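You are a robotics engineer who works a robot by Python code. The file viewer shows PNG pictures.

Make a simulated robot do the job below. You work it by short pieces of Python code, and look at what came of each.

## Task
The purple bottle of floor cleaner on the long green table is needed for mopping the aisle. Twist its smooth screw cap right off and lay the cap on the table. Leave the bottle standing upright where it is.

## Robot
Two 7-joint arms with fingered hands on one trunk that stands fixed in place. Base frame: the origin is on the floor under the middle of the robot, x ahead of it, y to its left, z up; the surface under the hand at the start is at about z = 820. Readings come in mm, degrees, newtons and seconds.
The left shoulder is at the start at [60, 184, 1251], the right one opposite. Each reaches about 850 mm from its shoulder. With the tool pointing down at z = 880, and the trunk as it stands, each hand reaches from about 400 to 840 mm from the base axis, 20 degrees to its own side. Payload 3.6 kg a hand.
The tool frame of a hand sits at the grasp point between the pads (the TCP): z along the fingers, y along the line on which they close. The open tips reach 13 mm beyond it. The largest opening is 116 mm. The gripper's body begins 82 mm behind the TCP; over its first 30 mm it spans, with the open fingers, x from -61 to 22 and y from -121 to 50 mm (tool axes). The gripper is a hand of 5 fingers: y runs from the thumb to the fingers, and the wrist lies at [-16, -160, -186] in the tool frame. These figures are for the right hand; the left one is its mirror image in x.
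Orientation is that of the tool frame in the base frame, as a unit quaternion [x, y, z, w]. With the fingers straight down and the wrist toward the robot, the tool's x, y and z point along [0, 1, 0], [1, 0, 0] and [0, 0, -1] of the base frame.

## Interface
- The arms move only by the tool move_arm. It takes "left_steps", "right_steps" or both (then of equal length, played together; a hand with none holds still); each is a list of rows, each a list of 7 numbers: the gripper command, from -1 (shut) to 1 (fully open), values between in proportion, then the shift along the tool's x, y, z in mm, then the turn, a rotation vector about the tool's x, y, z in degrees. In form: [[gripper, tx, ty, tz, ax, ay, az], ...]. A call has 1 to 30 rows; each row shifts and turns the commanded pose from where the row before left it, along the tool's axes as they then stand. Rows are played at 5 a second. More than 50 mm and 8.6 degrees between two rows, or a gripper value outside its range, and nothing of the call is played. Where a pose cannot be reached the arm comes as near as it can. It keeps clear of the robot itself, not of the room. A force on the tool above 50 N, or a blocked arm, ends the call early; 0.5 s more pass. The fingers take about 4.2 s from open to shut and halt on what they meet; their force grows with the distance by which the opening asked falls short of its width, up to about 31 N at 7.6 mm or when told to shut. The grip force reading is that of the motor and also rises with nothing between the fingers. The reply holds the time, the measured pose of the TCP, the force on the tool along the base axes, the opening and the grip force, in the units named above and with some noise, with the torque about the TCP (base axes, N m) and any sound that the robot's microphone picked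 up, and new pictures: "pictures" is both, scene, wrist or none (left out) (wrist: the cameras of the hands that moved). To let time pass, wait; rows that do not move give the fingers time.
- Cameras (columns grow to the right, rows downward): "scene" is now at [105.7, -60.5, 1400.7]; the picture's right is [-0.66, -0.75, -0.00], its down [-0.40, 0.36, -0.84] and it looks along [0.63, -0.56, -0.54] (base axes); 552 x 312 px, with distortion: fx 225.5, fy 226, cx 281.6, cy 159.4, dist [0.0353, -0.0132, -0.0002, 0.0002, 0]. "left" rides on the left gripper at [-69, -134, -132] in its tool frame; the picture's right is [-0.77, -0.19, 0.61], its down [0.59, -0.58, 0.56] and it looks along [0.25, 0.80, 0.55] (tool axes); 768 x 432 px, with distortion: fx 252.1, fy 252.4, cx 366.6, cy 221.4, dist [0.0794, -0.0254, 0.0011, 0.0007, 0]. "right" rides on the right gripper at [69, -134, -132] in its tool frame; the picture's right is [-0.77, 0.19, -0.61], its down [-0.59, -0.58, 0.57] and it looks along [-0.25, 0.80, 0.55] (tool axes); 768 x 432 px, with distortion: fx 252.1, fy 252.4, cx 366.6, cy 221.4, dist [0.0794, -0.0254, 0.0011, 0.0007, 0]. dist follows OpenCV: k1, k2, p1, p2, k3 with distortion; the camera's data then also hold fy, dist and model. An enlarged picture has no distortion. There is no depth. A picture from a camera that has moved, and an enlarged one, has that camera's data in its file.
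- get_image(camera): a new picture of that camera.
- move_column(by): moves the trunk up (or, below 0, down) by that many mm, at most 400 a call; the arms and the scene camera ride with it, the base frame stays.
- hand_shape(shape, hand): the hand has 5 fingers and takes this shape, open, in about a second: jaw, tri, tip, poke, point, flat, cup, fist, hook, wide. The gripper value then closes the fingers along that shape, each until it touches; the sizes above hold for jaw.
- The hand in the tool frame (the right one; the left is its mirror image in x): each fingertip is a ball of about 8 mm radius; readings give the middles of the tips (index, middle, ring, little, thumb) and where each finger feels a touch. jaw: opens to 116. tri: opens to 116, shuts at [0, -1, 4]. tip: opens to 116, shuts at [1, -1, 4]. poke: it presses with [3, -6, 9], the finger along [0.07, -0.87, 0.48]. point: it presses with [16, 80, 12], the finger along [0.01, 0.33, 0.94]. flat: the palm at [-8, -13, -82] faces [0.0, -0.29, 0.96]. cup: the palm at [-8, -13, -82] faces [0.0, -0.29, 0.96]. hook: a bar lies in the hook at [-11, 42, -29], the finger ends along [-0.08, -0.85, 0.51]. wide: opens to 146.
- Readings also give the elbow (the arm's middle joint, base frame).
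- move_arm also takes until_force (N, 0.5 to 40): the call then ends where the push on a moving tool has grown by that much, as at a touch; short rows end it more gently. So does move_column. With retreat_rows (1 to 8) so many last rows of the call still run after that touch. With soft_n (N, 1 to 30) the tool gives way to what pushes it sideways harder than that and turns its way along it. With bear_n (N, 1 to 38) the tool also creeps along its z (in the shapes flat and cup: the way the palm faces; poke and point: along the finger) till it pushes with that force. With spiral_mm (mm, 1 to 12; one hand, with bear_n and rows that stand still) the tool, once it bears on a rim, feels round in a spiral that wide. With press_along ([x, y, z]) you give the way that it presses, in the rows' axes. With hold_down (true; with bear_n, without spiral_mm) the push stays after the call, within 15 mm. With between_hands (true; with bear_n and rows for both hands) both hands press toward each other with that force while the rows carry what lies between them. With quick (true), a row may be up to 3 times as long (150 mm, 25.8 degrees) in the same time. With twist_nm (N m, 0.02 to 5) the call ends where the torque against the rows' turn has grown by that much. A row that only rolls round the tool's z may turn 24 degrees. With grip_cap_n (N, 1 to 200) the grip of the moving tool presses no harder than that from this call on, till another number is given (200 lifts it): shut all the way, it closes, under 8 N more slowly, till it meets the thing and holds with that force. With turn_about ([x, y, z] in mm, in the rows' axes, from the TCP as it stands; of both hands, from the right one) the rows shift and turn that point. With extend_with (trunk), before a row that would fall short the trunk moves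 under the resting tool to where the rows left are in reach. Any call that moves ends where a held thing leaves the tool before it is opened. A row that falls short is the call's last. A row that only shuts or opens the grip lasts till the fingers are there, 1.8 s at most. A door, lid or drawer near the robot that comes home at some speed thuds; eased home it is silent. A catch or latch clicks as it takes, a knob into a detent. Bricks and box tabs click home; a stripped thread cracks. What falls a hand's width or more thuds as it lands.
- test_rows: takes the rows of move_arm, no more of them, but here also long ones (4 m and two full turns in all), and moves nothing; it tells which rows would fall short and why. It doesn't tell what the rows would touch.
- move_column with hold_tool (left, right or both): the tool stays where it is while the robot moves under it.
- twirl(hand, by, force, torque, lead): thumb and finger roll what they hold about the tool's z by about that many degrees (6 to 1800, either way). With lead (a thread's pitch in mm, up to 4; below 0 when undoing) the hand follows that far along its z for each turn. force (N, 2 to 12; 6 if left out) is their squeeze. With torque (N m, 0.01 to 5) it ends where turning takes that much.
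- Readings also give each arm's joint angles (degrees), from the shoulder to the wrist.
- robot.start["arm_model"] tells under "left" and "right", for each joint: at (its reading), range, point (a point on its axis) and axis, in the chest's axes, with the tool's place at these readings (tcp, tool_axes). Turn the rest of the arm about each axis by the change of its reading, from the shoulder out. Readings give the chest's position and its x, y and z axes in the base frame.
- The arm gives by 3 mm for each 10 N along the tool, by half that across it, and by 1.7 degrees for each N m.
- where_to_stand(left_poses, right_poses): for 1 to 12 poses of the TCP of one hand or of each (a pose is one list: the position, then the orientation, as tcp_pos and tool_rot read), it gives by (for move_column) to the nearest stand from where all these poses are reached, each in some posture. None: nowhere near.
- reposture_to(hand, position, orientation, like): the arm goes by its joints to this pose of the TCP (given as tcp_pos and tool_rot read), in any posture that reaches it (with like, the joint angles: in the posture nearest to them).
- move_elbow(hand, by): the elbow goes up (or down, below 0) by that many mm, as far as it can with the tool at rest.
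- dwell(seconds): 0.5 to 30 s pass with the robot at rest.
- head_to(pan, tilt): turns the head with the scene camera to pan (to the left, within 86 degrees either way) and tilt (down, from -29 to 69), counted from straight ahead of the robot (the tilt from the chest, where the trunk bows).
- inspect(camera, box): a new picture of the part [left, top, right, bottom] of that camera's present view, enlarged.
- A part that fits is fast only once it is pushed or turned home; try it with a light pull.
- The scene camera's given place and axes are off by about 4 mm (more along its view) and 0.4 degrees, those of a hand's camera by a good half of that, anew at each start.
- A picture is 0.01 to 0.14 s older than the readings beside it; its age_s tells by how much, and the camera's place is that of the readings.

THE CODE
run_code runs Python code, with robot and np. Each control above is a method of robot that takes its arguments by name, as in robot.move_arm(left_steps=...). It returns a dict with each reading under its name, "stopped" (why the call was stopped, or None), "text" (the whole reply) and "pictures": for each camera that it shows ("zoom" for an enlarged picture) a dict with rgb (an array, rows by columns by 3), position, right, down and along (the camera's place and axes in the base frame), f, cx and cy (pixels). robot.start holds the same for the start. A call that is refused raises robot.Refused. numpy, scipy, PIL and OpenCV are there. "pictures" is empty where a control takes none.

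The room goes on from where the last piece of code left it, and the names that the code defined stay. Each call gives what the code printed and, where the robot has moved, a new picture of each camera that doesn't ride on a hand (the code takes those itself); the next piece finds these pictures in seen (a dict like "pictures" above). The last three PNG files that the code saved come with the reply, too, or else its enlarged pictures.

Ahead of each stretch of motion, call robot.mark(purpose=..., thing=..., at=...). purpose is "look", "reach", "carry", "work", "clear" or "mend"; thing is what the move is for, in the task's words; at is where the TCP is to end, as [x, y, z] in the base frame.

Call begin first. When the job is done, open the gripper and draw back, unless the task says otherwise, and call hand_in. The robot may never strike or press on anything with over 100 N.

Request:
begin()

```text
The code runs in /workdir/runs/start0.
clock: 0.0
left_tcp_pos: [587.9, -113.2, 1284.7]
left_tool_rot: [0.707, 0.707, 0.001, 0.001]
left_ft_force: [0.0, 0.0, 0.7]
left_ft_torque: [-0.01, -0.03, -0.01]
left_finger_gap: 115.8
left_gripper_force: 0.0
left_shape: jaw
left_fingertips: [[-8.9, 66.0, 4.9], [9.8, 65.9, 5.1], [27.7, 65.8, 0.3], [43.5, 65.6, -20.0], [0.3, -67.6, 4.1]]
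left_joint angles: [120.5, 28.8, -71.6, 74.9, -109.6, 87.5, -107.9]
left_elbow: [333.6, 167.4, 1398.6]
right_tcp_pos: [352.7, -437.9, 1254.7]
right_tool_rot: [0.707, 0.707, 0.0, 0.0]
right_ft_force: [-0.1, -0.3, -0.2]
right_ft_torque: [-0.02, 0.03, 0.0]
right_finger_gap: 115.8
right_gripper_force: 0.1
right_shape: jaw
right_fingertips: [[9.7, 65.5, 5.1], [-9.4, 65.7, 4.7], [-28.4, 66.1, 0.3], [-44.4, 66.0, -19.8], [0.2, -67.9, 3.4]]
right_joint angles: [-7.0, 81.5, 66.6, 114.8, 90.9, -98.4, 16.2]
right_elbow: [34.7, -503.7, 1204.4]
trunk travel left (down, up): [-417.0, 345.0]
chest position: [20.4, 0.2, 1224.8]
chest axes: [[0.9976, 0.0, -0.0686], [0.0, 1.0, 0.0004], [0.0686, -0.0004, 0.9976]]
head pan, tilt: [-41.5, 32.5]
at 0 s; pictures: scene
```

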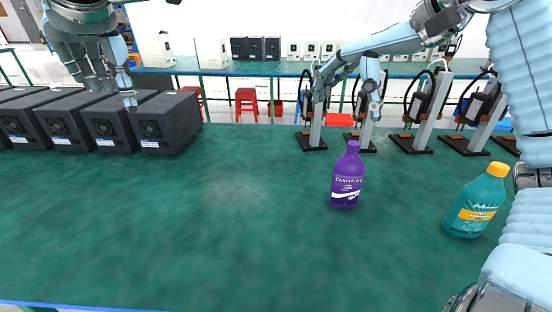

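```python
from PIL import Image
import json
print(robot.start.keys())
print(robot.start['arm_model'])
def sv(p,name,scale=1):
    im=Image.fromarray(np.asarray(p['rgb']).astype(np.uint8))
    if scale!=1: im=im.resize((int(im.width*scale),int(im.height*scale)),Image.LANCZOS)
    im.save(name)
r=robot.get_image(camera='scene'); s0=r['pictures']['scene']; sv(s0,'s.png',2.5)
print({k:v for k,v in s0.items() if k!='rgb'})
r=robot.get_image(camera='left'); l0=r['pictures']['left']; sv(l0,'l.png',1.5)
r=robot.get_image(camera='right'); r0=r['pictures']['right']; sv(r0,'r.png',1.5)
print({k:v for k,v in r0.items() if k!='rgb'})
print(r['text'])
```

```text
dict_keys(['stopped', 'text', 'clock', 'left_tcp_pos', 'left_tool_rot', 'left_ft_force', 'left_ft_torque', 'left_finger_gap', 'left_gripper_force', 'left_shape', 'left_fingertips', 'left_joint angles', 'left_elbow', 'right_tcp_pos', 'right_tool_rot', 'right_ft_force', 'right_ft_torque', 'right_finger_gap', 'right_gripper_force', 'right_shape', 'right_fingertips', 'right_joint angles', 'right_elbow', 'trunk travel left (down, up)', 'chest position', 'chest axes', 'head pan, tilt', 'pictures', 'arm_model'])
{'left': {'at': [120.45, 28.83, -71.6, 74.93, -109.61, 87.45, -107.89], 'range': [[-66.0, 170.0], [-23.0, 147.0], [-147.0, 147.0], [2.0, 144.0], [-164.0, 164.0], [-115.0, 115.0], [-172.0, 172.0]], 'point': [[19.7, 125.1, 0.1], [37.0, 184.2, 29.0], [116.0, 188.5, 79.0], [300.5, 169.5, 197.9], [344.9, 90.8, 232.1], [388.8, -95.4, 274.1], [432.1, -95.4, 240.2]], 'axis': [[0.0, -0.9555, -0.2951], [-0.5071, -0.2544, 0.8235], [-0.8442, -0.0462, -0.5341], [0.5361, -0.0636, -0.8418], [-0.2242, 0.9506, -0.2146], [0.5867, 0.3075, 0.7491], [-0.7873, 0.0002, 0.6165]], 'slides': [False, False, False, False, False, False, False], 'tcp':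 [561.4, -111.6, 99.3], 'tool_axes': [[0.0, 1.0, -0.0004], [0.9976, 0.0001, 0.0687], [0.0687, -0.0004, -0.9976]]}, 'right': {'at': [-6.99, 81.5, 66.62, 114.78, 90.85, -98.37, 16.22], 'range': [[-66.0, 170.0], [-23.0, 147.0], [-147.0, 147.0], [2.0, 144.0], [-164.0, 164.0], [-115.0, 115.0], [-172.0, 172.0]], 'point': [[19.7, -124.1, 0.2], [17.2, -192.0, 0.3], [12.3, -284.5, -13.2], [15.2, -504.8, -19.7], [63.2, -507.3, 64.1], [155.5, -453.1, 228.2], [198.8, -453.1, 194.2]], 'axis': [[-0.0001, -0.9552, 0.2959], [-0.9926, 0.036, 0.116], [-0.0527, -0.9881, -0.1443], [-0.8676, -0.0262, 0.4965], [0.471, 0.2767, 0.8376], [0.1722, -0.9601, 0.2203], [0.7874, -0.0002, -0.6165]], 'slides': [False, False, False, False, False, False, False], 'tcp': [328.0, -436.9, 53.3], 'tool_axes': [[0.0, 1.0, -0.0004], [0.9976, 0.0, 0.0687], [0.0687, -0.0004, -0.9976]]}}
{'position': array([ 105.7,  -60.5, 1400.7]), 'right': array([-6.631e-01, -7.485e-01, -1.000e-04]), 'down': array([-0.4025,  0.3568, -0.843 ]), 'along': array([ 0.6311, -0.559 , -0.5379]), 'f': 225.5, 'cx': 281.6, 'cy': 159.4, 'fy': 226.0, 'dist': array([ 0.0353, -0.0132, -0.0002,  0.0002,  0.    ]), 'model': 'radial', 'age_s': 0.028}
{'position': array([ 217.5, -368.2, 1386.8]), 'right': array([ 0.1877, -0.7696,  0.6103]), 'down': array([-0.5767, -0.5893, -0.5659]), 'along': array([ 0.7952, -0.2458, -0.5544]), 'f': 252.1, 'cx': 366.6, 'cy': 221.4, 'fy': 252.4, 'dist': array([ 0.0794, -0.0254,  0.0011,  0.0007,  0.    ]), 'model': 'radial', 'age_s': 0.032}
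taken
at 0 s; pictures: s.png, l.png, r.png
```

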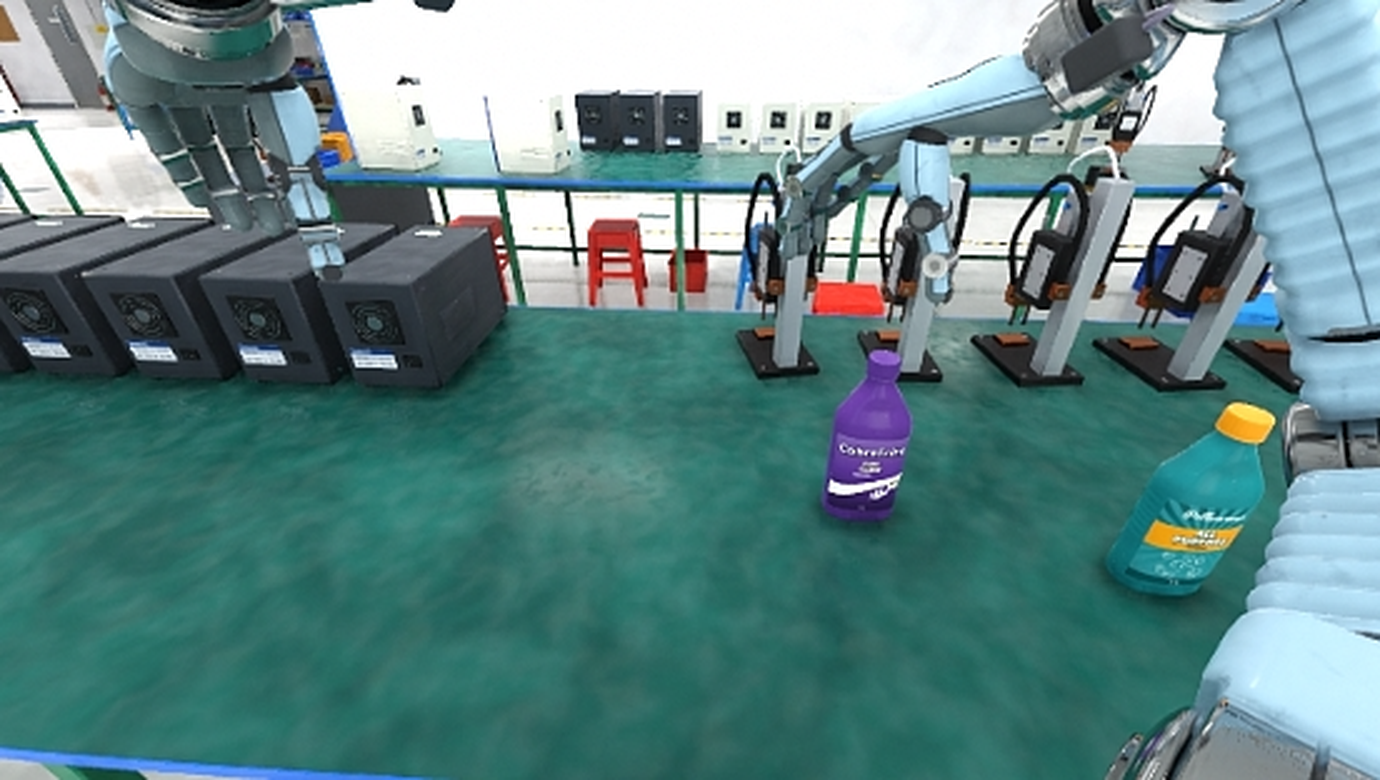

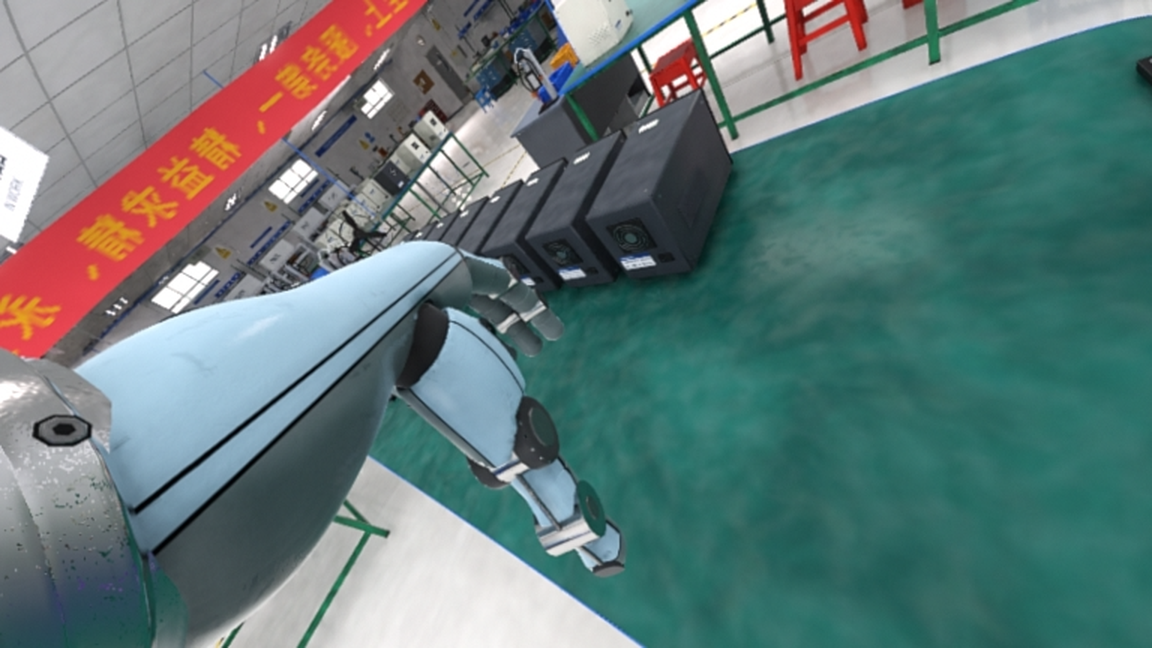

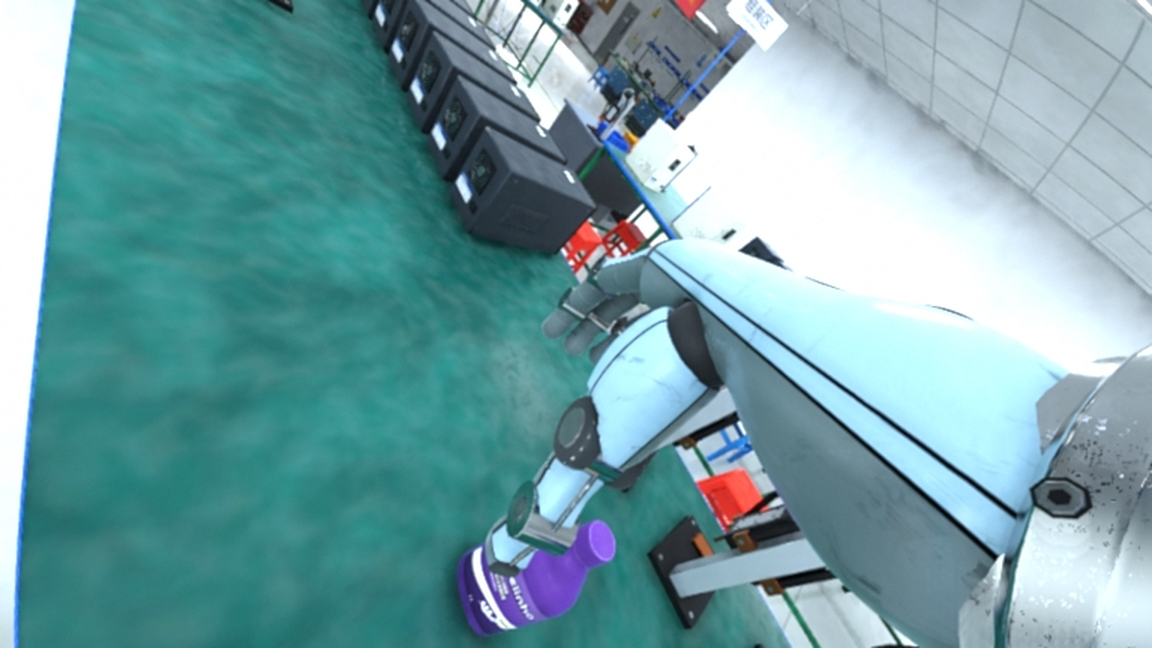

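```python
r=robot.inspect(camera='scene',box=[305,130,390,215]); z1=r['pictures']['zoom']; sv(z1,'z1.png')
print({k:v for k,v in z1.items() if k!='rgb'}, z1['rgb'].shape)
r=robot.inspect(camera='right',box=[295,325,425,432]); z2=r['pictures']['zoom']; sv(z2,'z2.png')
print({k:v for k,v in z2.items() if k!='rgb'}, z2['rgb'].shape)
```

```text
{'position': array([ 105.7,  -60.5, 1400.7]), 'right': array([-6.631e-01, -7.485e-01, -1.000e-04]), 'down': array([-0.4025,  0.3568, -0.843 ]), 'along': array([ 0.6311, -0.559 , -0.5379]), 'f': 837.6, 'cx': 32.7, 'cy': 108.8, 'age_s': 0.028} (315, 552, 3)
{'position': array([ 217.5, -368.2, 1386.8]), 'right': array([ 0.1877, -0.7696,  0.6103]), 'down': array([-0.5767, -0.5893, -0.5659]), 'along': array([ 0.7952, -0.2458, -0.5544]), 'f': 1096.7, 'cx': 412.1, 'cy': -442.1, 'age_s': 0.032} (435, 768, 3)
at 0 s; pictures: z1.png, z2.png
```

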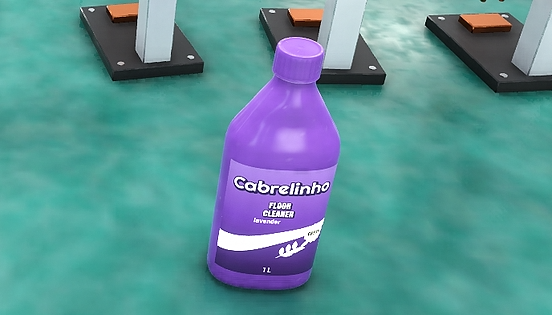

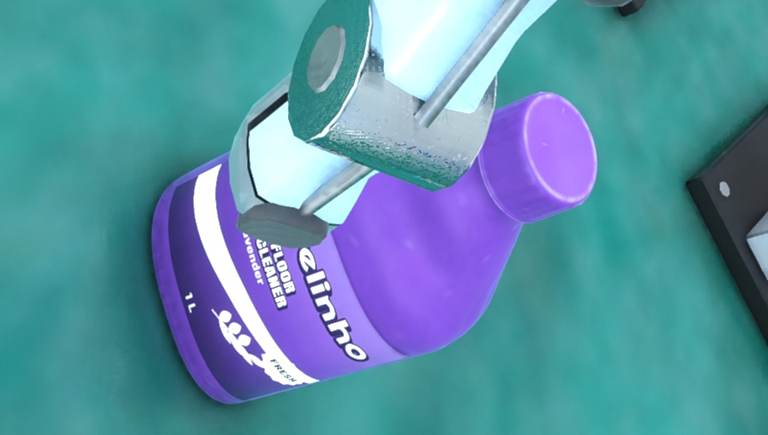

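```python
import cv2
from scipy.spatial.transform import Rotation as Rot
def ray(p,u,v):
    if 'dist' in p:
        K=np.array([[p['f'],0,p['cx']],[0,p['fy'],p['cy']],[0,0,1]])
        x,y=cv2.undistortPoints(np.array([[[u,v]]],float),K,np.array(p['dist'],float))[0,0]
    else:
        x,y=(u-p['cx'])/p['f'],(v-p['cy'])/p['f']
    d=x*p['right']+y*p['down']+p['along']
    return np.array(p['position'],float), d/np.linalg.norm(d)
def proj(p,P):
    P=np.atleast_2d(P)-p['position']
    Rm=np.array([p['right'],p['down'],p['along']])
    c=P@np.linalg.inv(Rm)
    if 'dist' in p:
        K=np.array([[p['f'],0,p['cx']],[0,p['fy'],p['cy']],[0,0,1]])
        return cv2.projectPoints(c.reshape(-1,1,3),np.zeros(3),np.zeros(3),K,np.array(p['dist'],float))[0].reshape(-1,2)
    return np.c_[c[:,0]/c[:,2]*p['f']+p['cx'],c[:,1]/c[:,2]*p['f']+p['cy']]
def tri(rays):
    A=np.zeros((3,3));b=np.zeros(3)
    for o,d in rays:
        M=np.eye(3)-np.outer(d,d);A+=M;b+=M@o
    P=np.linalg.solve(A,b)
    return P,[np.linalg.norm(np.cross(P-o,d)) for o,d in rays]
def onz(p,u,v,z):
    o,d=ray(p,u,v);return o+d*(z-o[2])/d[2]
print(tri([ray(z1,300.5,47),ray(z2,560,147)]))
for uv in [(208,265),(215,280),(260,291),(305,284),(311,272)]: print(onz(z1,*uv,820))
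for uv in [(153,235),(165,300),(190,370),(225,403),(160,200)]: print(onz(z2,*uv,820))
r=robot.inspect(camera='scene',box=[335,135,372,172]); z3=r['pictures']['zoom']; sv(z3,'z3.png',2)
r=robot.inspect(camera='scene',box=[322,168,372,213]); z4=r['pictures']['zoom']; sv(z4,'z4.png',2)
r=robot.inspect(camera='right',box=[360,335,425,395]); z5=r['pictures']['zoom']; sv(z5,'z5.png',1.5)
for z in (z3,z4,z5): print(z['f'],z['cx'],z['cy'],z['rgb'].shape)
```

```text
(array([ 427.05605601, -645.58493682, 1063.63933588]), [np.float64(2.7891292241757597), np.float64(2.789129224175845)])
[ 454.27352109 -602.76100419  820.        ]
[ 436.43920028 -591.12413279  820.        ]
[ 398.42412193 -611.57795714  820.        ]
[ 375.08060809 -652.12717859  820.        ]
[ 380.55420838 -670.9638453   820.        ]
[ 431.03036971 -599.58361388  820.        ]
[ 408.75231341 -616.65985762  820.        ]
[ 388.07326877 -640.12784557  820.        ]
[ 382.57102722 -662.63640766  820.        ]
[ 446.42880592 -596.85913011  820.        ]
1924.4 -335.2 207.1 (315, 552, 3)
1582.7 -181.0 -60.0 (315, 552, 3)
1936.6 188.9 -854.9 (435, 768, 3)
at 0 s; pictures: z3.png, z4.png, z5.png
```

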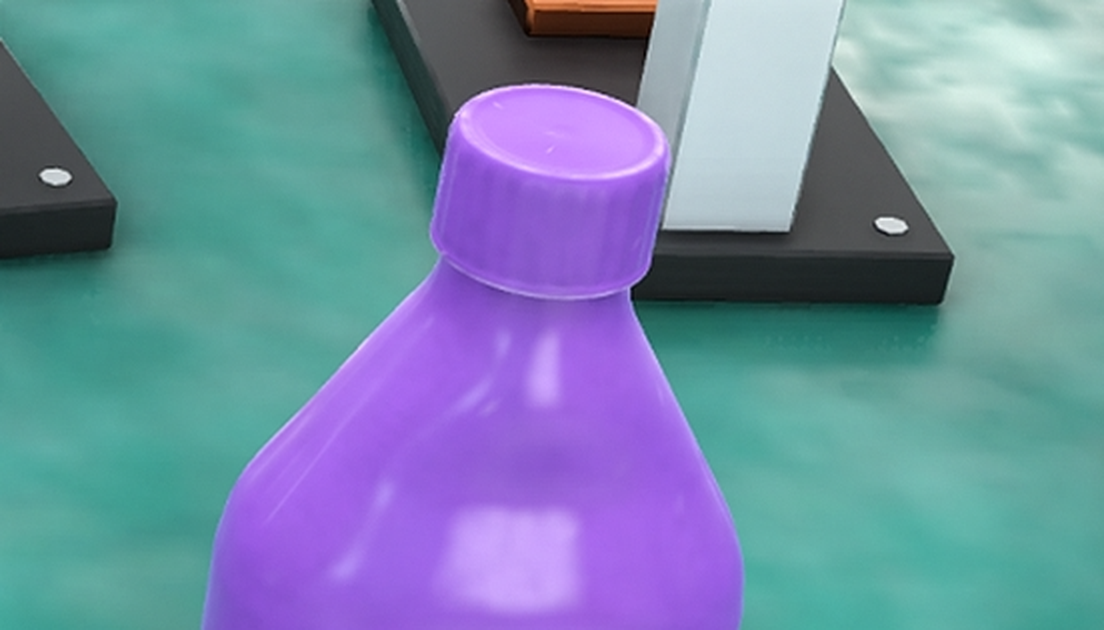

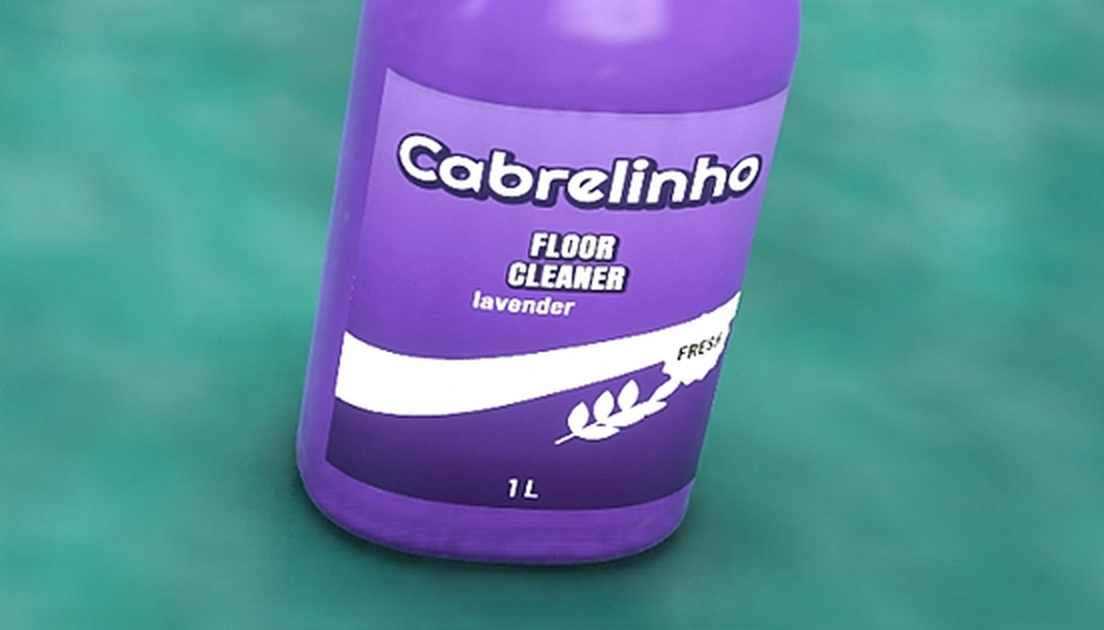

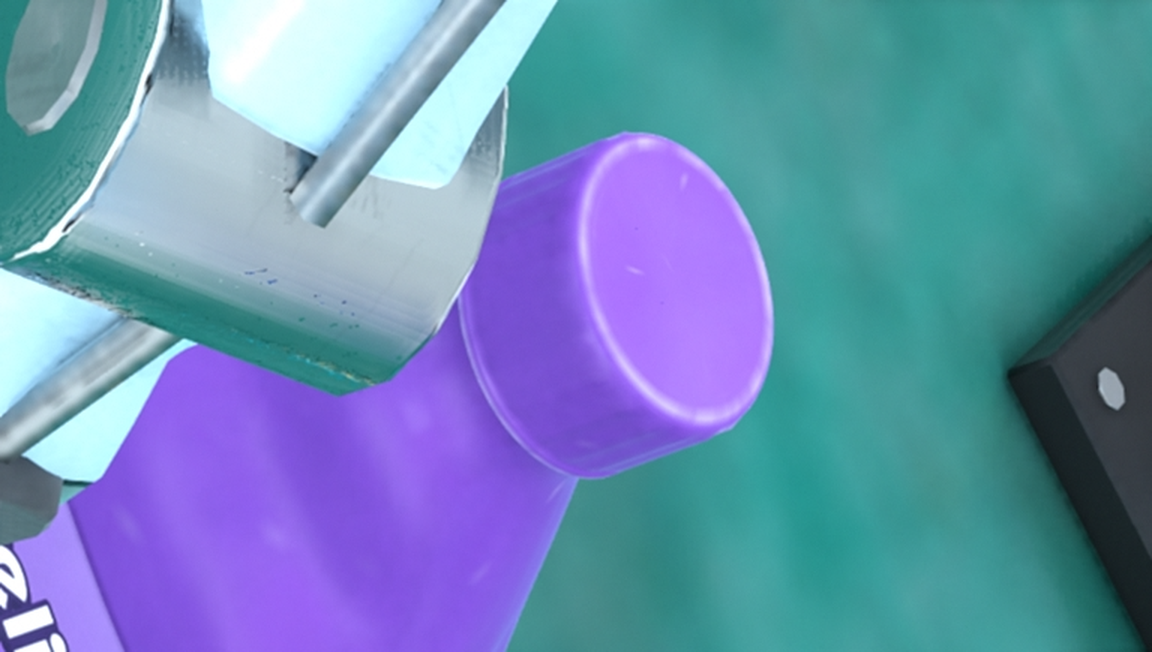

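```python
def Rside(hand,ang,pitch=0):
    # tool z horizontal at heading ang, index finger up
    a=np.radians(ang); z=np.array([np.cos(a),np.sin(a),0]); x=np.array([0,0,-1.0 if hand=='left' else 1.0]); y=np.cross(z,x)
    return np.c_[x,y,z]
def Rdown(ang):
    a=np.radians(ang); y=np.array([np.cos(a),np.sin(a),0]); z=np.array([0,0,-1.]); x=np.cross(y,z)
    return np.c_[x,y,z]
def pose(P,R): return [float(v) for v in P]+[float(v) for v in Rot.from_matrix(R).as_quat()]
for P in [(425,-640,950),(440,-622,950),(445,-615,950),(445,-580,950),(445,-540,950)]:
  for ang in (-100,-115,-135):
    try:
        r=robot.where_to_stand(left_poses=[pose(P,Rside('left',ang))])
        print(P,ang,r['text'])
    except robot.Refused as e: print(P,ang,'ref',e)
for ang in (-50,-70,-90):
    r=robot.where_to_stand(left_poses=[pose((425,-642,1050),Rdown(ang))]); print(ang,r['text'])
```

```text
(425, -640, 950) -100 by: None
(425, -640, 950) -115 by: None
(425, -640, 950) -135 by: None
(440, -622, 950) -100 by: None
(440, -622, 950) -115 by: None
(440, -622, 950) -135 by: None
(445, -615, 950) -100 by: None
(445, -615, 950) -115 by: None
(445, -615, 950) -135 by: None
(445, -580, 950) -100 by: None
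(445, -580, 950) -115 by: None
(445, -580, 950) -135 by: None
(445, -540, 950) -100 by: None
(445, -540, 950) -115 by: None
(445, -540, 950) -135 by: None
-50 by: None
-70 by: None
-90 by: None
at 0 s; pictures: scene
```

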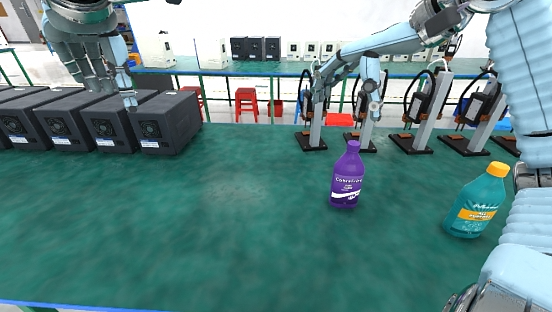

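```python
print('near edge',[onz(s0,u,v,820).round() for u,v in [(0,301),(80,306.5),(160,311.5)]])
print('near edge r',[onz(r0,u/1.5,v/1.5,820).round() for u,v in [(77,0),(42,300),(17,640)]])
print('near edge l',[onz(l0,u/1.5,v/1.5,820).round() for u,v in [(370,457),(640,645)]])
print('far edge',[onz(s0,u,v,820).round() for u,v in [(210,123),(290,125)]])
print('teal base',[onz(s0,u/2.5,v/2.5,820).round() for u,v in [(1108,570),(1150,594),(1198,592)]])
print('stands',[onz(s0,u/2.5,v/2.5,820).round() for u,v in [(757,379),(818,376),(942,381),(1018,387),(1083,384),(1160,390)]])
print('box',[onz(s0,u/2.5,v/2.5,820).round() for u,v in [(440,389),(358,386),(245,381),(505,320)]])
def wts(**k):
    try: return robot.where_to_stand(**k)['text']
    except robot.Refused as e: return 'ref '+str(e)
for y in (-520,-480,-440,-400,-350,-300,-250,-200):
    print(y,'down',[wts(left_poses=[pose((430,y,1050),Rdown(a))]) for a in (0,-30,-60,-90,-120)],'side',[wts(left_poses=[pose((430,y,940),Rside('left',a))]) for a in (-80,-100,-120)])
```

```text
near edge [array([763., 257., 820.]), array([622., 114., 820.]), array([485., -22., 820.])]
near edge r [array([957., 449., 820.]), array([485., -24., 820.]), array([ 246., -263.,  820.])]
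near edge l [array([1373.,  867.,  820.]), array([608.,  99., 820.])]
far edge [array([1411., -608.,  820.]), array([1052., -969.,  820.])]
teal base [array([ 138., -781.,  820.]), array([  91., -778.,  820.]), array([  54., -826.,  820.])]
stands [array([ 771., -793.,  820.]), array([ 697., -894.,  820.]), array([  520., -1063.,   820.]), array([  410., -1152.,   820.]), array([  332., -1257.,   820.]), array([  227., -1341.,   820.])]
box [array([1155., -301.,  820.]), array([1271., -186.,  820.]), array([1437.,  -27.,  820.]), array([1373., -536.,  820.])]
-520 down ['by: None', 'by: None', 'by: None', 'by: None', 'by: None'] side ['by: None', 'by: None', 'by: -200.0']
-480 down ['by: None', 'by: None', 'by: None', 'by: None', 'by: None'] side ['by: None', 'by: -100.0', 'by: -200.0']
-440 down ['by: None', 'by: None', 'by: None', 'by: None', 'by: None'] side ['by: None', 'by: -200.0', 'by: -200.0']
-400 down ['by: None', 'by: None', 'by: -100.0', 'by: -100.0', 'by: None'] side ['by: -200.0', 'by: -200.0', 'by: -200.0']
-350 down ['by: None', 'by: 0.0', 'by: -100.0', 'by: -100.0', 'by: None'] side ['by: -100.0', 'by: -100.0', 'by: -100.0']
-300 down ['by: 0.0', 'by: 0.0', 'by: 0.0', 'by: -100.0', 'by: -100.0'] side ['by: -100.0', 'by: -100.0', 'by: -100.0']
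-250 down ['by: 0.0', 'by: 0.0', 'by: 0.0', 'by: 0.0', 'by: -100.0'] side ['by: 0.0', 'by: 0.0', 'by: -100.0']
-200 down ['by: 0.0', 'by: 0.0', 'by: 0.0', 'by: 0.0', 'by: -100.0'] side ['by: 0.0', 'by: 0.0', 'by: 0.0']
at 0 s; pictures: scene
```

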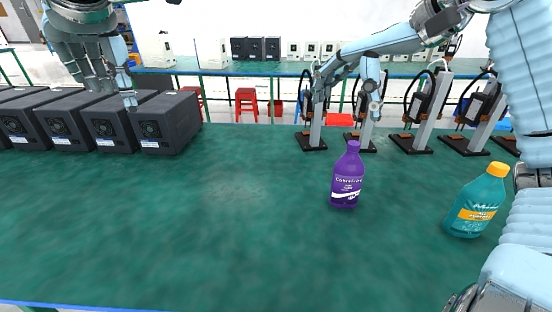

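```python
from scipy.optimize import least_squares
from scipy.spatial import ConvexHull
def pmask(p):
    a=p['rgb'].astype(int)
    m=((a[...,2]-a[...,1]>25)&(a[...,0]-a[...,1]>5)).astype(np.uint8)
    m=cv2.morphologyEx(m,cv2.MORPH_OPEN,np.ones((3,3),np.uint8))
    return m
def contour(p):
    m=pmask(p)
    cs,_=cv2.findContours(m,cv2.RETR_EXTERNAL,cv2.CHAIN_APPROX_NONE)
    pts=np.vstack([c[:,0] for c in cs if len(c)>60])
    a=p['rgb'].astype(int)
    g=((a[...,1]-a[...,0]>25)&(a[...,1]>=a[...,2]-3)).astype(np.uint8)
    g=cv2.dilate(g,np.ones((7,7),np.uint8))
    H,W=m.shape
    ok=(g[pts[:,1],pts[:,0]]>0)&(pts[:,0]>2)&(pts[:,1]>2)&(pts[:,0]<W-3)&(pts[:,1]<H-3)
    return pts[ok].astype(float),pts
def sect(c,a,b,th,n,z,N=90):
    t=np.linspace(0,2*np.pi,N,endpoint=False)
    u=a*np.sign(np.cos(t))*np.abs(np.cos(t))**(2/n); v=b*np.sign(np.sin(t))*np.abs(np.sin(t))**(2/n)
    th=np.radians(th)
    return np.c_[c[0]+u*np.cos(th)-v*np.sin(th),c[1]+u*np.sin(th)+v*np.cos(th),np.full(N,z)]
def overlay(p,curves,name,sc=2):
    im=cv2.resize(np.ascontiguousarray(p['rgb'].astype(np.uint8)),None,fx=sc,fy=sc,interpolation=cv2.INTER_CUBIC)
    for C in curves:
        q=(proj(p,C)+0.5)*sc-0.5
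        cv2.polylines(im,[np.round(q).astype(np.int32)],True,(255,255,0),1,cv2.LINE_AA)
    Image.fromarray(im).save(name)
print(tri([ray(z3,561/2,133/2),ray(z5,676/1.5,279/1.5)]))
c=(427,-645.5)
cur=[sect(c,50,33,43,2.5,z) for z in (824,950,985)]+[sect(c,20,20,0,2,z) for z in (1063,1038)]
overlay(z1,cur,'o1.png');overlay(z2,cur,'o2.png',1.5)
```

```text
(array([ 427.53771123, -646.68450947, 1062.56404485]), [np.float64(2.9407405217751097), np.float64(2.9407405217750235)])
at 0 s; pictures: o1.png, o2.png
```

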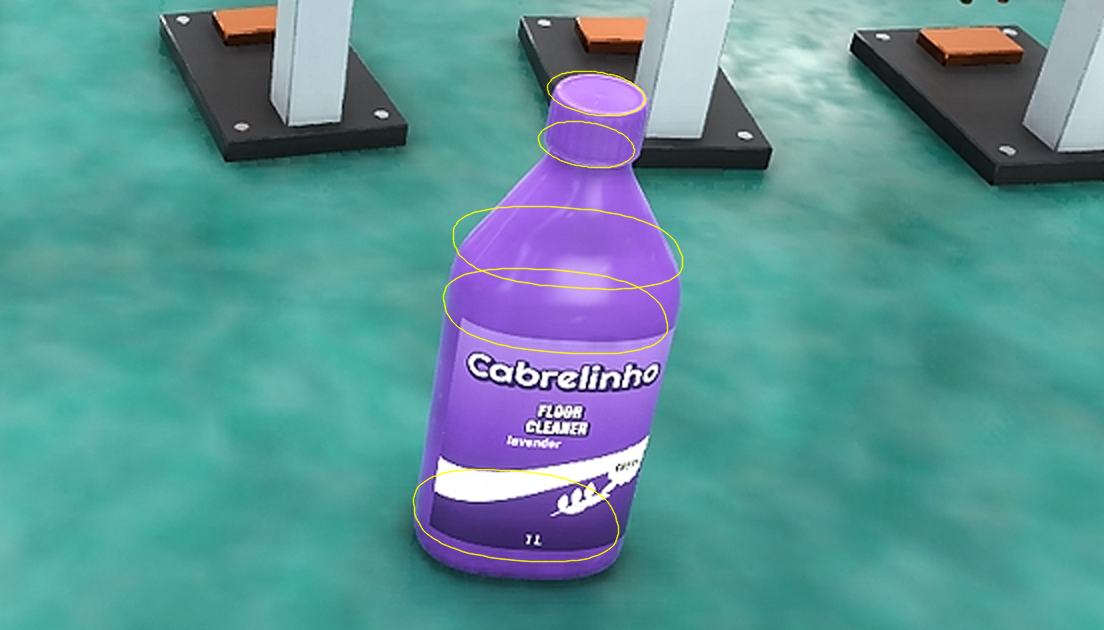

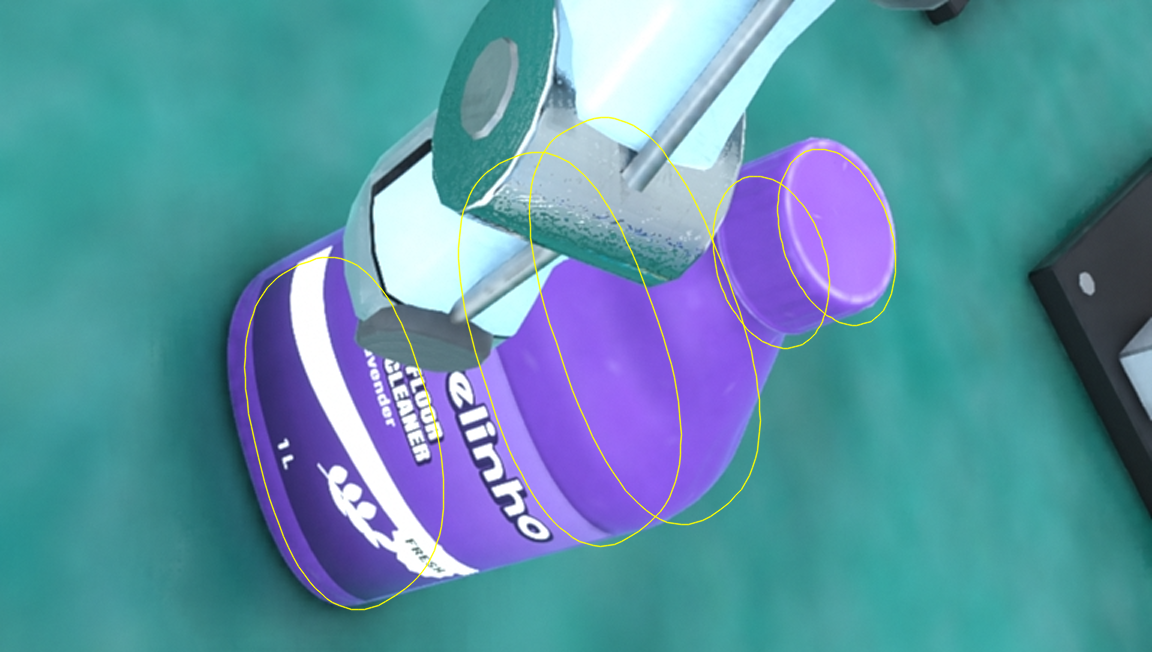

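```python
def pert(p,e):
    # e: rot(deg, camera axes), shift (mm, camera axes)
    q=dict(p); Rm=np.array([p['right'],p['down'],p['along']]).T
    R2=Rm@Rot.from_rotvec(np.radians(e[:3])).as_matrix()
    q['right'],q['down'],q['along']=R2.T; q['position']=p['position']+Rm@e[3:]
    return q
def hull_d(q,pts):
    h=ConvexHull(q); return (pts@h.equations[:,:2].T+h.equations[:,2]).max(1)
def height_of(p,pts,c):
    # height at which the ray passes nearest the vertical axis
    out=[]
    for u,v in pts:
        o,d=ray(p,u,v); t=((np.array(c)-o[:2])@d[:2])/(d[:2]@d[:2]); out.append(o[2]+t*d[2])
    return np.array(out)
views=[]
for p,cam in ((z4,0),(z2,1)):
    pts,_=contour(p); h=height_of(p,pts,c); pts=pts[h<945][::4]
    if cam==1: pts=pts[~((pts[:,0]>222)&(pts[:,1]<260))]
    views.append((p,cam,pts)); print(len(pts))
caps=[(z3,0,(561/2-.25,133/2-.25)),(z5,1,(676/1.5-.17,279/1.5-.17))]
feats=[[(z4,0,(523/2,488/2)),(z2,1,(189.5,302))],[(z4,0,(743/2,175/2)),(z2,1,(355,352))]]
def res(x,full=False):
    cx,cy,a,b,th,n,zt,z0=x[:8]; E=[x[8:14],x[14:20]]; out=[]
    body=np.vstack([sect((cx,cy),a-4,b-4,th,n,z0),sect((cx,cy),a-1.2,b-1.2,th,n,z0+2),sect((cx,cy),a,b,th,n,z0+6),sect((cx,cy),a,b,th,n,965)])
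    for p,cam,pts in views:
        out.append(hull_d(proj(pert(p,E[cam]),body),pts)/2)
    for p,cam,uv in caps: out.append((proj(pert(p,E[cam]),[cx,cy,zt])[0]-uv))
    for f in feats:
        P,d=tri([ray(pert(p,E[cam]),*uv) for p,cam,uv in f]); t=np.radians(th)
        u=(P[0]-cx)*np.cos(t)+(P[1]-cy)*np.sin(t); v=-(P[0]-cx)*np.sin(t)+(P[1]-cy)*np.cos(t)
        out.append(np.array([d[0]*2,(((abs(u)/a)**n+(abs(v)/b)**n)**(1/n)-1)*b/2]))
    out.append(E[0]/np.array([.3,.3,.3,3,3,5])); out.append(E[1]/np.array([.18,.18,.18,1.7,1.7,3])); out.append([(z0-820)/4])
    return out if full else np.concatenate(out)
x0=np.r_[427,-645,50,33,43,2.5,1063,820,np.zeros(12)]
sol=least_squares(res,x0,loss='soft_l1'); print(sol.x.round(2),sol.cost)
print(np.sqrt(np.diag(np.linalg.inv(sol.jac.T@sol.jac))).round(2))
x=sol.x; cur=[sect(x[:2],*x[2:6],z) for z in (x[7]+6,950,975)]+[sect(x[:2],19.5,19.5,0,2,z) for z in (x[6]-1,x[6]-25)]
overlay(pert(z1,x[8:14]),cur,'o1.png');overlay(pert(z2,x[14:20]),cur,'o2.png',1.5)
```

```text
62
6
code7:32: RuntimeWarning: invalid value encountered in scalar power
  out.append(np.array([d[0]*2,(((abs(u)/a)**n+(abs(v)/b)**n)**(1/n)-1)*b/2]))
[ 4.24480e+02 -6.40330e+02  4.95400e+01  3.25900e+01  4.56700e+01
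  2.59000e+00  1.06991e+03  8.20410e+02  1.00000e-01 -7.00000e-02
 -2.80000e-01 -1.65000e+00 -2.29000e+00 -1.88000e+00 -1.00000e-01
  0.00000e+00 -5.00000e-02 -3.00000e-01  8.60000e-01  3.40000e-01] 2.2181135403565104
[3.31 3.76 0.52 1.97 1.17 0.19 2.92 3.85 0.22 0.22 0.24 2.9  3.22 4.03
 0.18 0.17 0.16 1.7  1.87 2.7 ]
at 0 s; pictures: o1.png, o2.png
```

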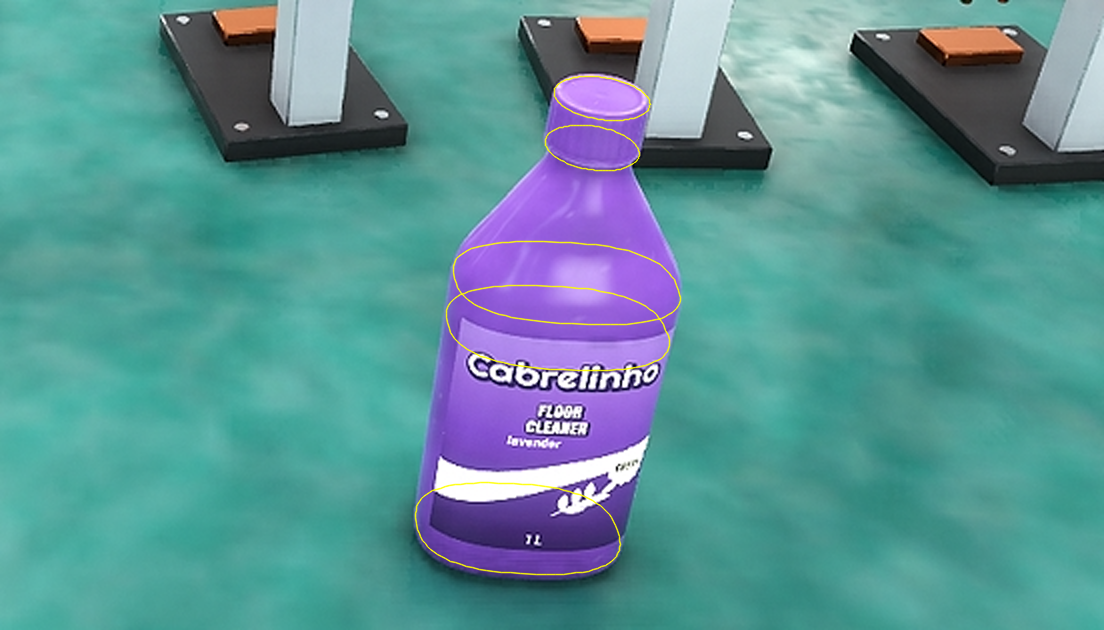

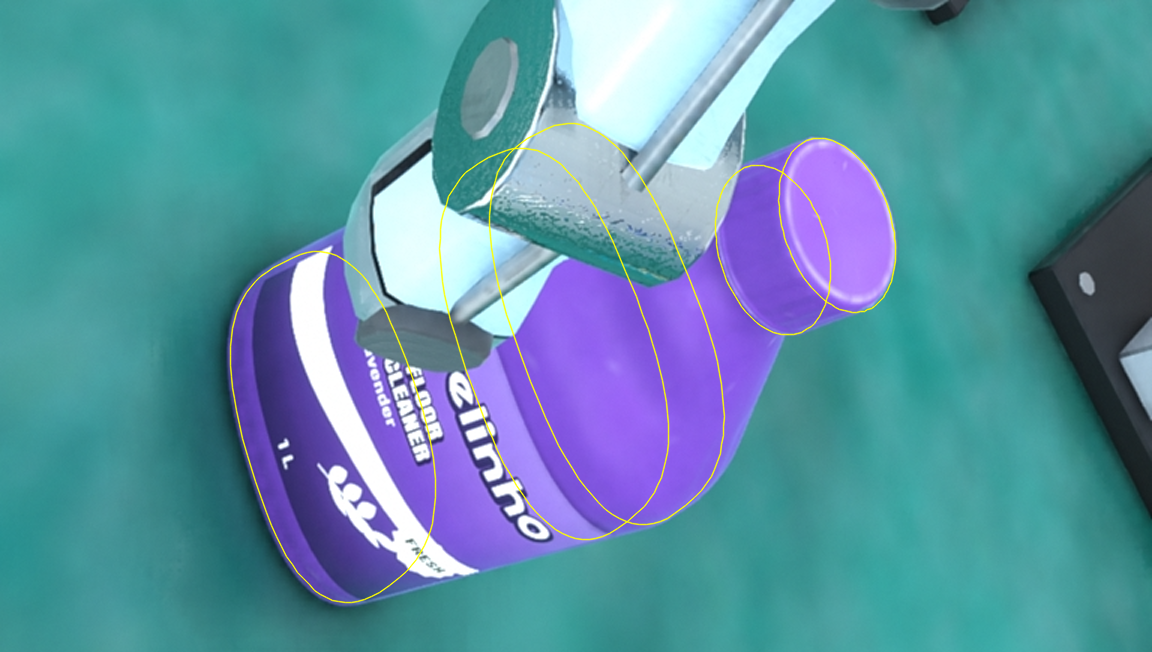

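```python
from scipy.spatial.transform import Slerp
B0=x[:8].copy(); Escene=x[8:14].copy(); Eright=x[14:20].copy()
AM=robot.start['arm_model']
st=dict(robot.start)
def upd(r):
    for k,v in r.items():
        if k not in('pictures',): st[k]=v
    return r
def cur(h): return np.array(st[h+'_tcp_pos'],float),Rot.from_quat(st[h+'_tool_rot']).as_matrix()
def fk(h,q,chest=None):
    m=AM[h]; R=np.eye(3); t=np.zeros(3); pts=[]
    for i in range(7):
        p=np.array(m['point'][i]); pts.append(R@p+t)
        Ri=Rot.from_rotvec(np.array(m['axis'][i])*np.radians(q[i]-m['at'][i])).as_matrix()
        t=R@(p-Ri@p)+t; R=R@Ri
    cp,ca=(np.array(st['chest position']),np.array(st['chest axes']).T) if chest is None else chest
    return cp+ca@(R@np.array(m['tcp'])+t), ca@R@np.array(m['tool_axes']).T, cp+np.array(pts)@ca.T
def ik(h,P,R,q0,chest=None,w=0.02):
    rg=np.array(AM[h]['range'])
    def f(q):
        p,r,_=fk(h,q,chest); return np.r_[p-P,Rot.from_matrix(r@R.T).as_rotvec()*200,w*(q-q0)]
    s=least_squares(f,np.clip(q0,rg[:,0]+1.1,rg[:,1]-1.1),bounds=(rg[:,0]+1,rg[:,1]-1)); return s.x,np.linalg.norm(s.fun[:6])
def rows_of(P0,R0,poses,g):
    out=[]; g=np.broadcast_to(g,(len(poses),))
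    for (P,R),gi in zip(poses,g):
        out.append([float(gi)]+[float(v) for v in R0.T@(np.array(P)-P0)]+[float(v) for v in np.degrees(Rot.from_matrix(R0.T@R).as_rotvec())]); P0,R0=np.array(P,float),R
    return out
def bez(C,t):
    C=[np.array(c,float) for c in C]
    while len(C)>1: C=[a*(1-t)+b*t for a,b in zip(C[:-1],C[1:])]
    return C[0]
def ease(t,k=0.6): return (1-k)*t+k*(t*t*(3-2*t))
def path(C,R0,R1,n,r0=0,r1=1,k=0.6):
    S=Slerp([0,1],Rot.from_matrix([R0,R1]))
    return [(bez(C,ease(i/n,k)),S(np.clip(ease(np.clip((i/n-r0)/(r1-r0),0,1),0.4),0,1)).as_matrix()) for i in range(1,n+1)]
def mx(rows):
    a=np.array(rows); return np.linalg.norm(a[:,1:4],axis=1).max().round(1),np.linalg.norm(a[:,4:],axis=1).max().round(1)
print(fk('right',st['right_joint angles'])[0],fk('left',st['left_joint angles'])[0])
print('teal cap',[onz(s0,1246/2.5,414/2.5,z).round() for z in (1040,1060,1080)])
Rg=Rside('right',B0[4]); G=np.array([B0[0],B0[1],945.])
P0,R0=cur('right')
pre=G-45*Rg[:,2]+[0,0,100]
ps=path([P0,(330,-620,1250),pre+[-25,-20,100],pre],R0,Rg,16,0,0.9)+path([pre,G-20*Rg[:,2]+[0,0,10],G],Rg,Rg,6)
rows=rows_of(P0,R0,ps,1); print(mx(rows))
print(robot.test_rows(right_steps=rows)['text'])
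q=np.array(st['right_joint angles'])
for P,R in ps[1::2]:
    q,e=ik('right',P,R,q); pts=fk('right',q)[2]; print(P.round(),q.round(),round(e,1),pts[3].round(),pts[5].round())
```

```text
[ 351.11536577 -436.49482279 1254.99812422] [ 587.07582347 -111.54227978 1285.60721336]
teal cap [array([ 103., -867., 1040.]), array([ 103., -822., 1060.]), array([ 103., -778., 1080.])]
(np.float64(29.6), np.float64(8.2))
every row is in reach
right fingertips at the last pose, as now bent (base frame): [[474.0, -682.0, 954.0], [474.0, -682.0, 935.0], [471.0, -686.0, 917.0], [457.0, -700.0, 901.0], [378.0, -590.0, 945.0]]
[ 349. -477. 1252.] [ -7.  76.  69. 108.  90. -98.  13.] 0.0 [  28. -501. 1175.] [ 176. -511. 1424.]
[ 346. -532. 1241.] [ -6.  71.  72.  97.  90. -96.  10.] 0.0 [  25. -495. 1147.] [ 156. -583. 1389.]
[ 348. -586. 1219.] [ -4.  66.  72.  85.  91. -92.   8.] 0.0 [  28. -488. 1122.] [ 140. -649. 1335.]
[ 355. -631. 1186.] [ -1.  61.  73.  74.  91. -88.   7.] 0.0 [  38. -478. 1097.] [ 131. -696. 1263.]
[ 366. -660. 1145.] [  3.  55.  73.  66.  91. -83.   8.] 0.0 [  50. -464. 1068.] [ 130. -717. 1185.]
[ 378. -674. 1103.] [  6.  49.  74.  63.  92. -78.  11.] 0.0 [  62. -444. 1039.] [ 135. -715. 1112.]
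[ 387. -675. 1068.] [  8.  42.  75.  62.  92. -74.  13.] 0.0 [  72. -422. 1013.] [ 143. -700. 1055.]
[ 393. -673. 1045.] [  9.  40.  75.  60.  92. -73.  11.] 0.0 [  77. -414. 1005.] [ 148. -694. 1029.]
[ 403. -662. 1000.] [ 10.  38.  75.  55.  93. -73.   3.] 0.0 [  85. -404.  997.] [ 158. -684.  983.]
[ 416. -649.  957.] [ 12.  36.  75.  49.  93. -72.  -4.] 0.0 [  95. -396.  991.] [ 171. -670.  941.]
[ 424. -640.  945.] [ 13.  35.  74.  49.  93. -71.  -6.] 0.0 [ 100. -390.  987.] [ 180. -662.  929.]
at 0 s; pictures: scene
```

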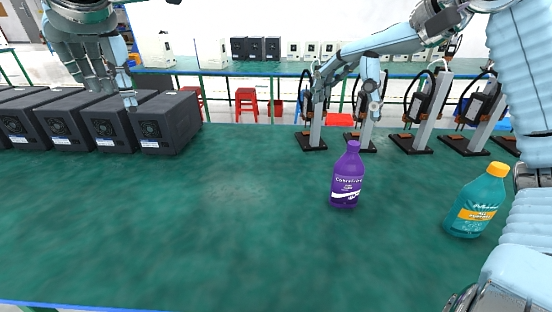

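```python
PL,RL=cur('left')
for W in [(480,-250),(480,-200),(500,-170),(520,-140),(440,-220)]:
    angs=list(range(-130,71,10))
    ps=[((W[0],W[1],1150),Rdown(-60))]+[((W[0],W[1],1060),Rdown(a)) for a in angs]
    t=robot.test_rows(left_steps=rows_of(PL,RL,ps,1))['text']
    print(W,'edge',round((W[0]-W[1]-508)/2**.5),t[:1200]);print()
```

```text
(480, -250) edge 157 left hand would fall short: row 2, 3, 4, 5, 6, 7, 18, 19, 20, 21, 22 (row 2: joint 7 at its end (1 is at the shoulder); short by 72.0 mm and 56.0 degrees; no clear posture reaches the last pose from here; with extend_with the robot looks for a place from which the rows are in reach)
left fingertips at the last pose, as now bent (base frame): [[510.0, -190.0, 1056.0], [492.0, -184.0, 1056.0], [475.0, -177.0, 1061.0], [460.0, -172.0, 1081.0], [456.0, -312.0, 1057.0]]

(480, -200) edge 122 left hand would fall short: row 2, 3, 4, 5, 6, 7, 8, 20, 21, 22 (row 2: joint 7 at its end (1 is at the shoulder); short by 72.0 mm and 57.0 degrees; no clear posture reaches the last pose from here; it does with the tool turned by [-27.0, -13.0, 0.0] degrees about the base axes; with extend_with the robot looks for a place from which the rows are in reach)
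left fingertips at the last pose, as now bent (base frame): [[510.0, -140.0, 1056.0], [492.0, -134.0, 1056.0], [475.0, -127.0, 1061.0], [460.0, -122.0, 1081.0], [456.0, -262.0, 1057.0]]

(500, -170) edge 115 left hand would fall short: row 2, 3, 4, 5, 6, 7, 8, 21, 22 (row 2: joint 7 at its end (1 is at the shoulder); short by 77.0 mm and 59.0 degrees; no clear posture reaches the last pose from here; it does with the tool turned by [-27.0, -13.0, 0.0] degrees about the base axes; with extend_with the robot looks for a place from which the rows are in reach)
left fingertips at the last pose, as now bent (base frame): [[530.0, -110.0, 1055.0], [512.0, -104.0, 1055.0], [495.0, -97.0, 1061.0], [480.0, -92.0, 1081.0], [476.0, -232.0, 1057.0]]

(520, -140) edge 107 left hand would fall short: row 2, 3, 4, 5, 6, 7, 8, 22 (row 2: joint 7 at its end (1 is at the shoulder); short by 82.0 mm and 63.0 degrees; no clear posture reaches the last pose from here; it does with the tool turned by [-14.0, -6.0, 0.0] degrees about the base axes; with extend_with the robot looks for a place from which the rows are in reach)
left fingertips at the last pose, as now bent (base frame): [[550.0, -80.0, 1055.0], [532.0, -74.0, 1055.0], [515.0, -67.0, 1061.0], [500.0, -62.0, 1081.0], [496.0, -202.0, 1057.0]]

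(440, -220) edge 107 left hand would fall short: row 2, 3, 4, 5, 6, 7, 19, 20, 21, 22 (row 2: joint 7 at its end (1 is at the shoulder); short by 66.0 mm and 51.0 degrees; no clear posture reaches the last pose from here; it does with the tool turned by [-27.0, -13.0, 0.0] degrees about the base axes; with extend_with the robot looks for a place from which the rows are in reach)
left fingertips at the last pose, as now bent (base frame): [[470.0, -160.0, 1056.0], [452.0, -154.0, 1056.0], [435.0, -147.0, 1061.0], [420.0, -142.0, 1081.0], [416.0, -282.0, 1057.0]]
at 0 s; pictures: scene
```

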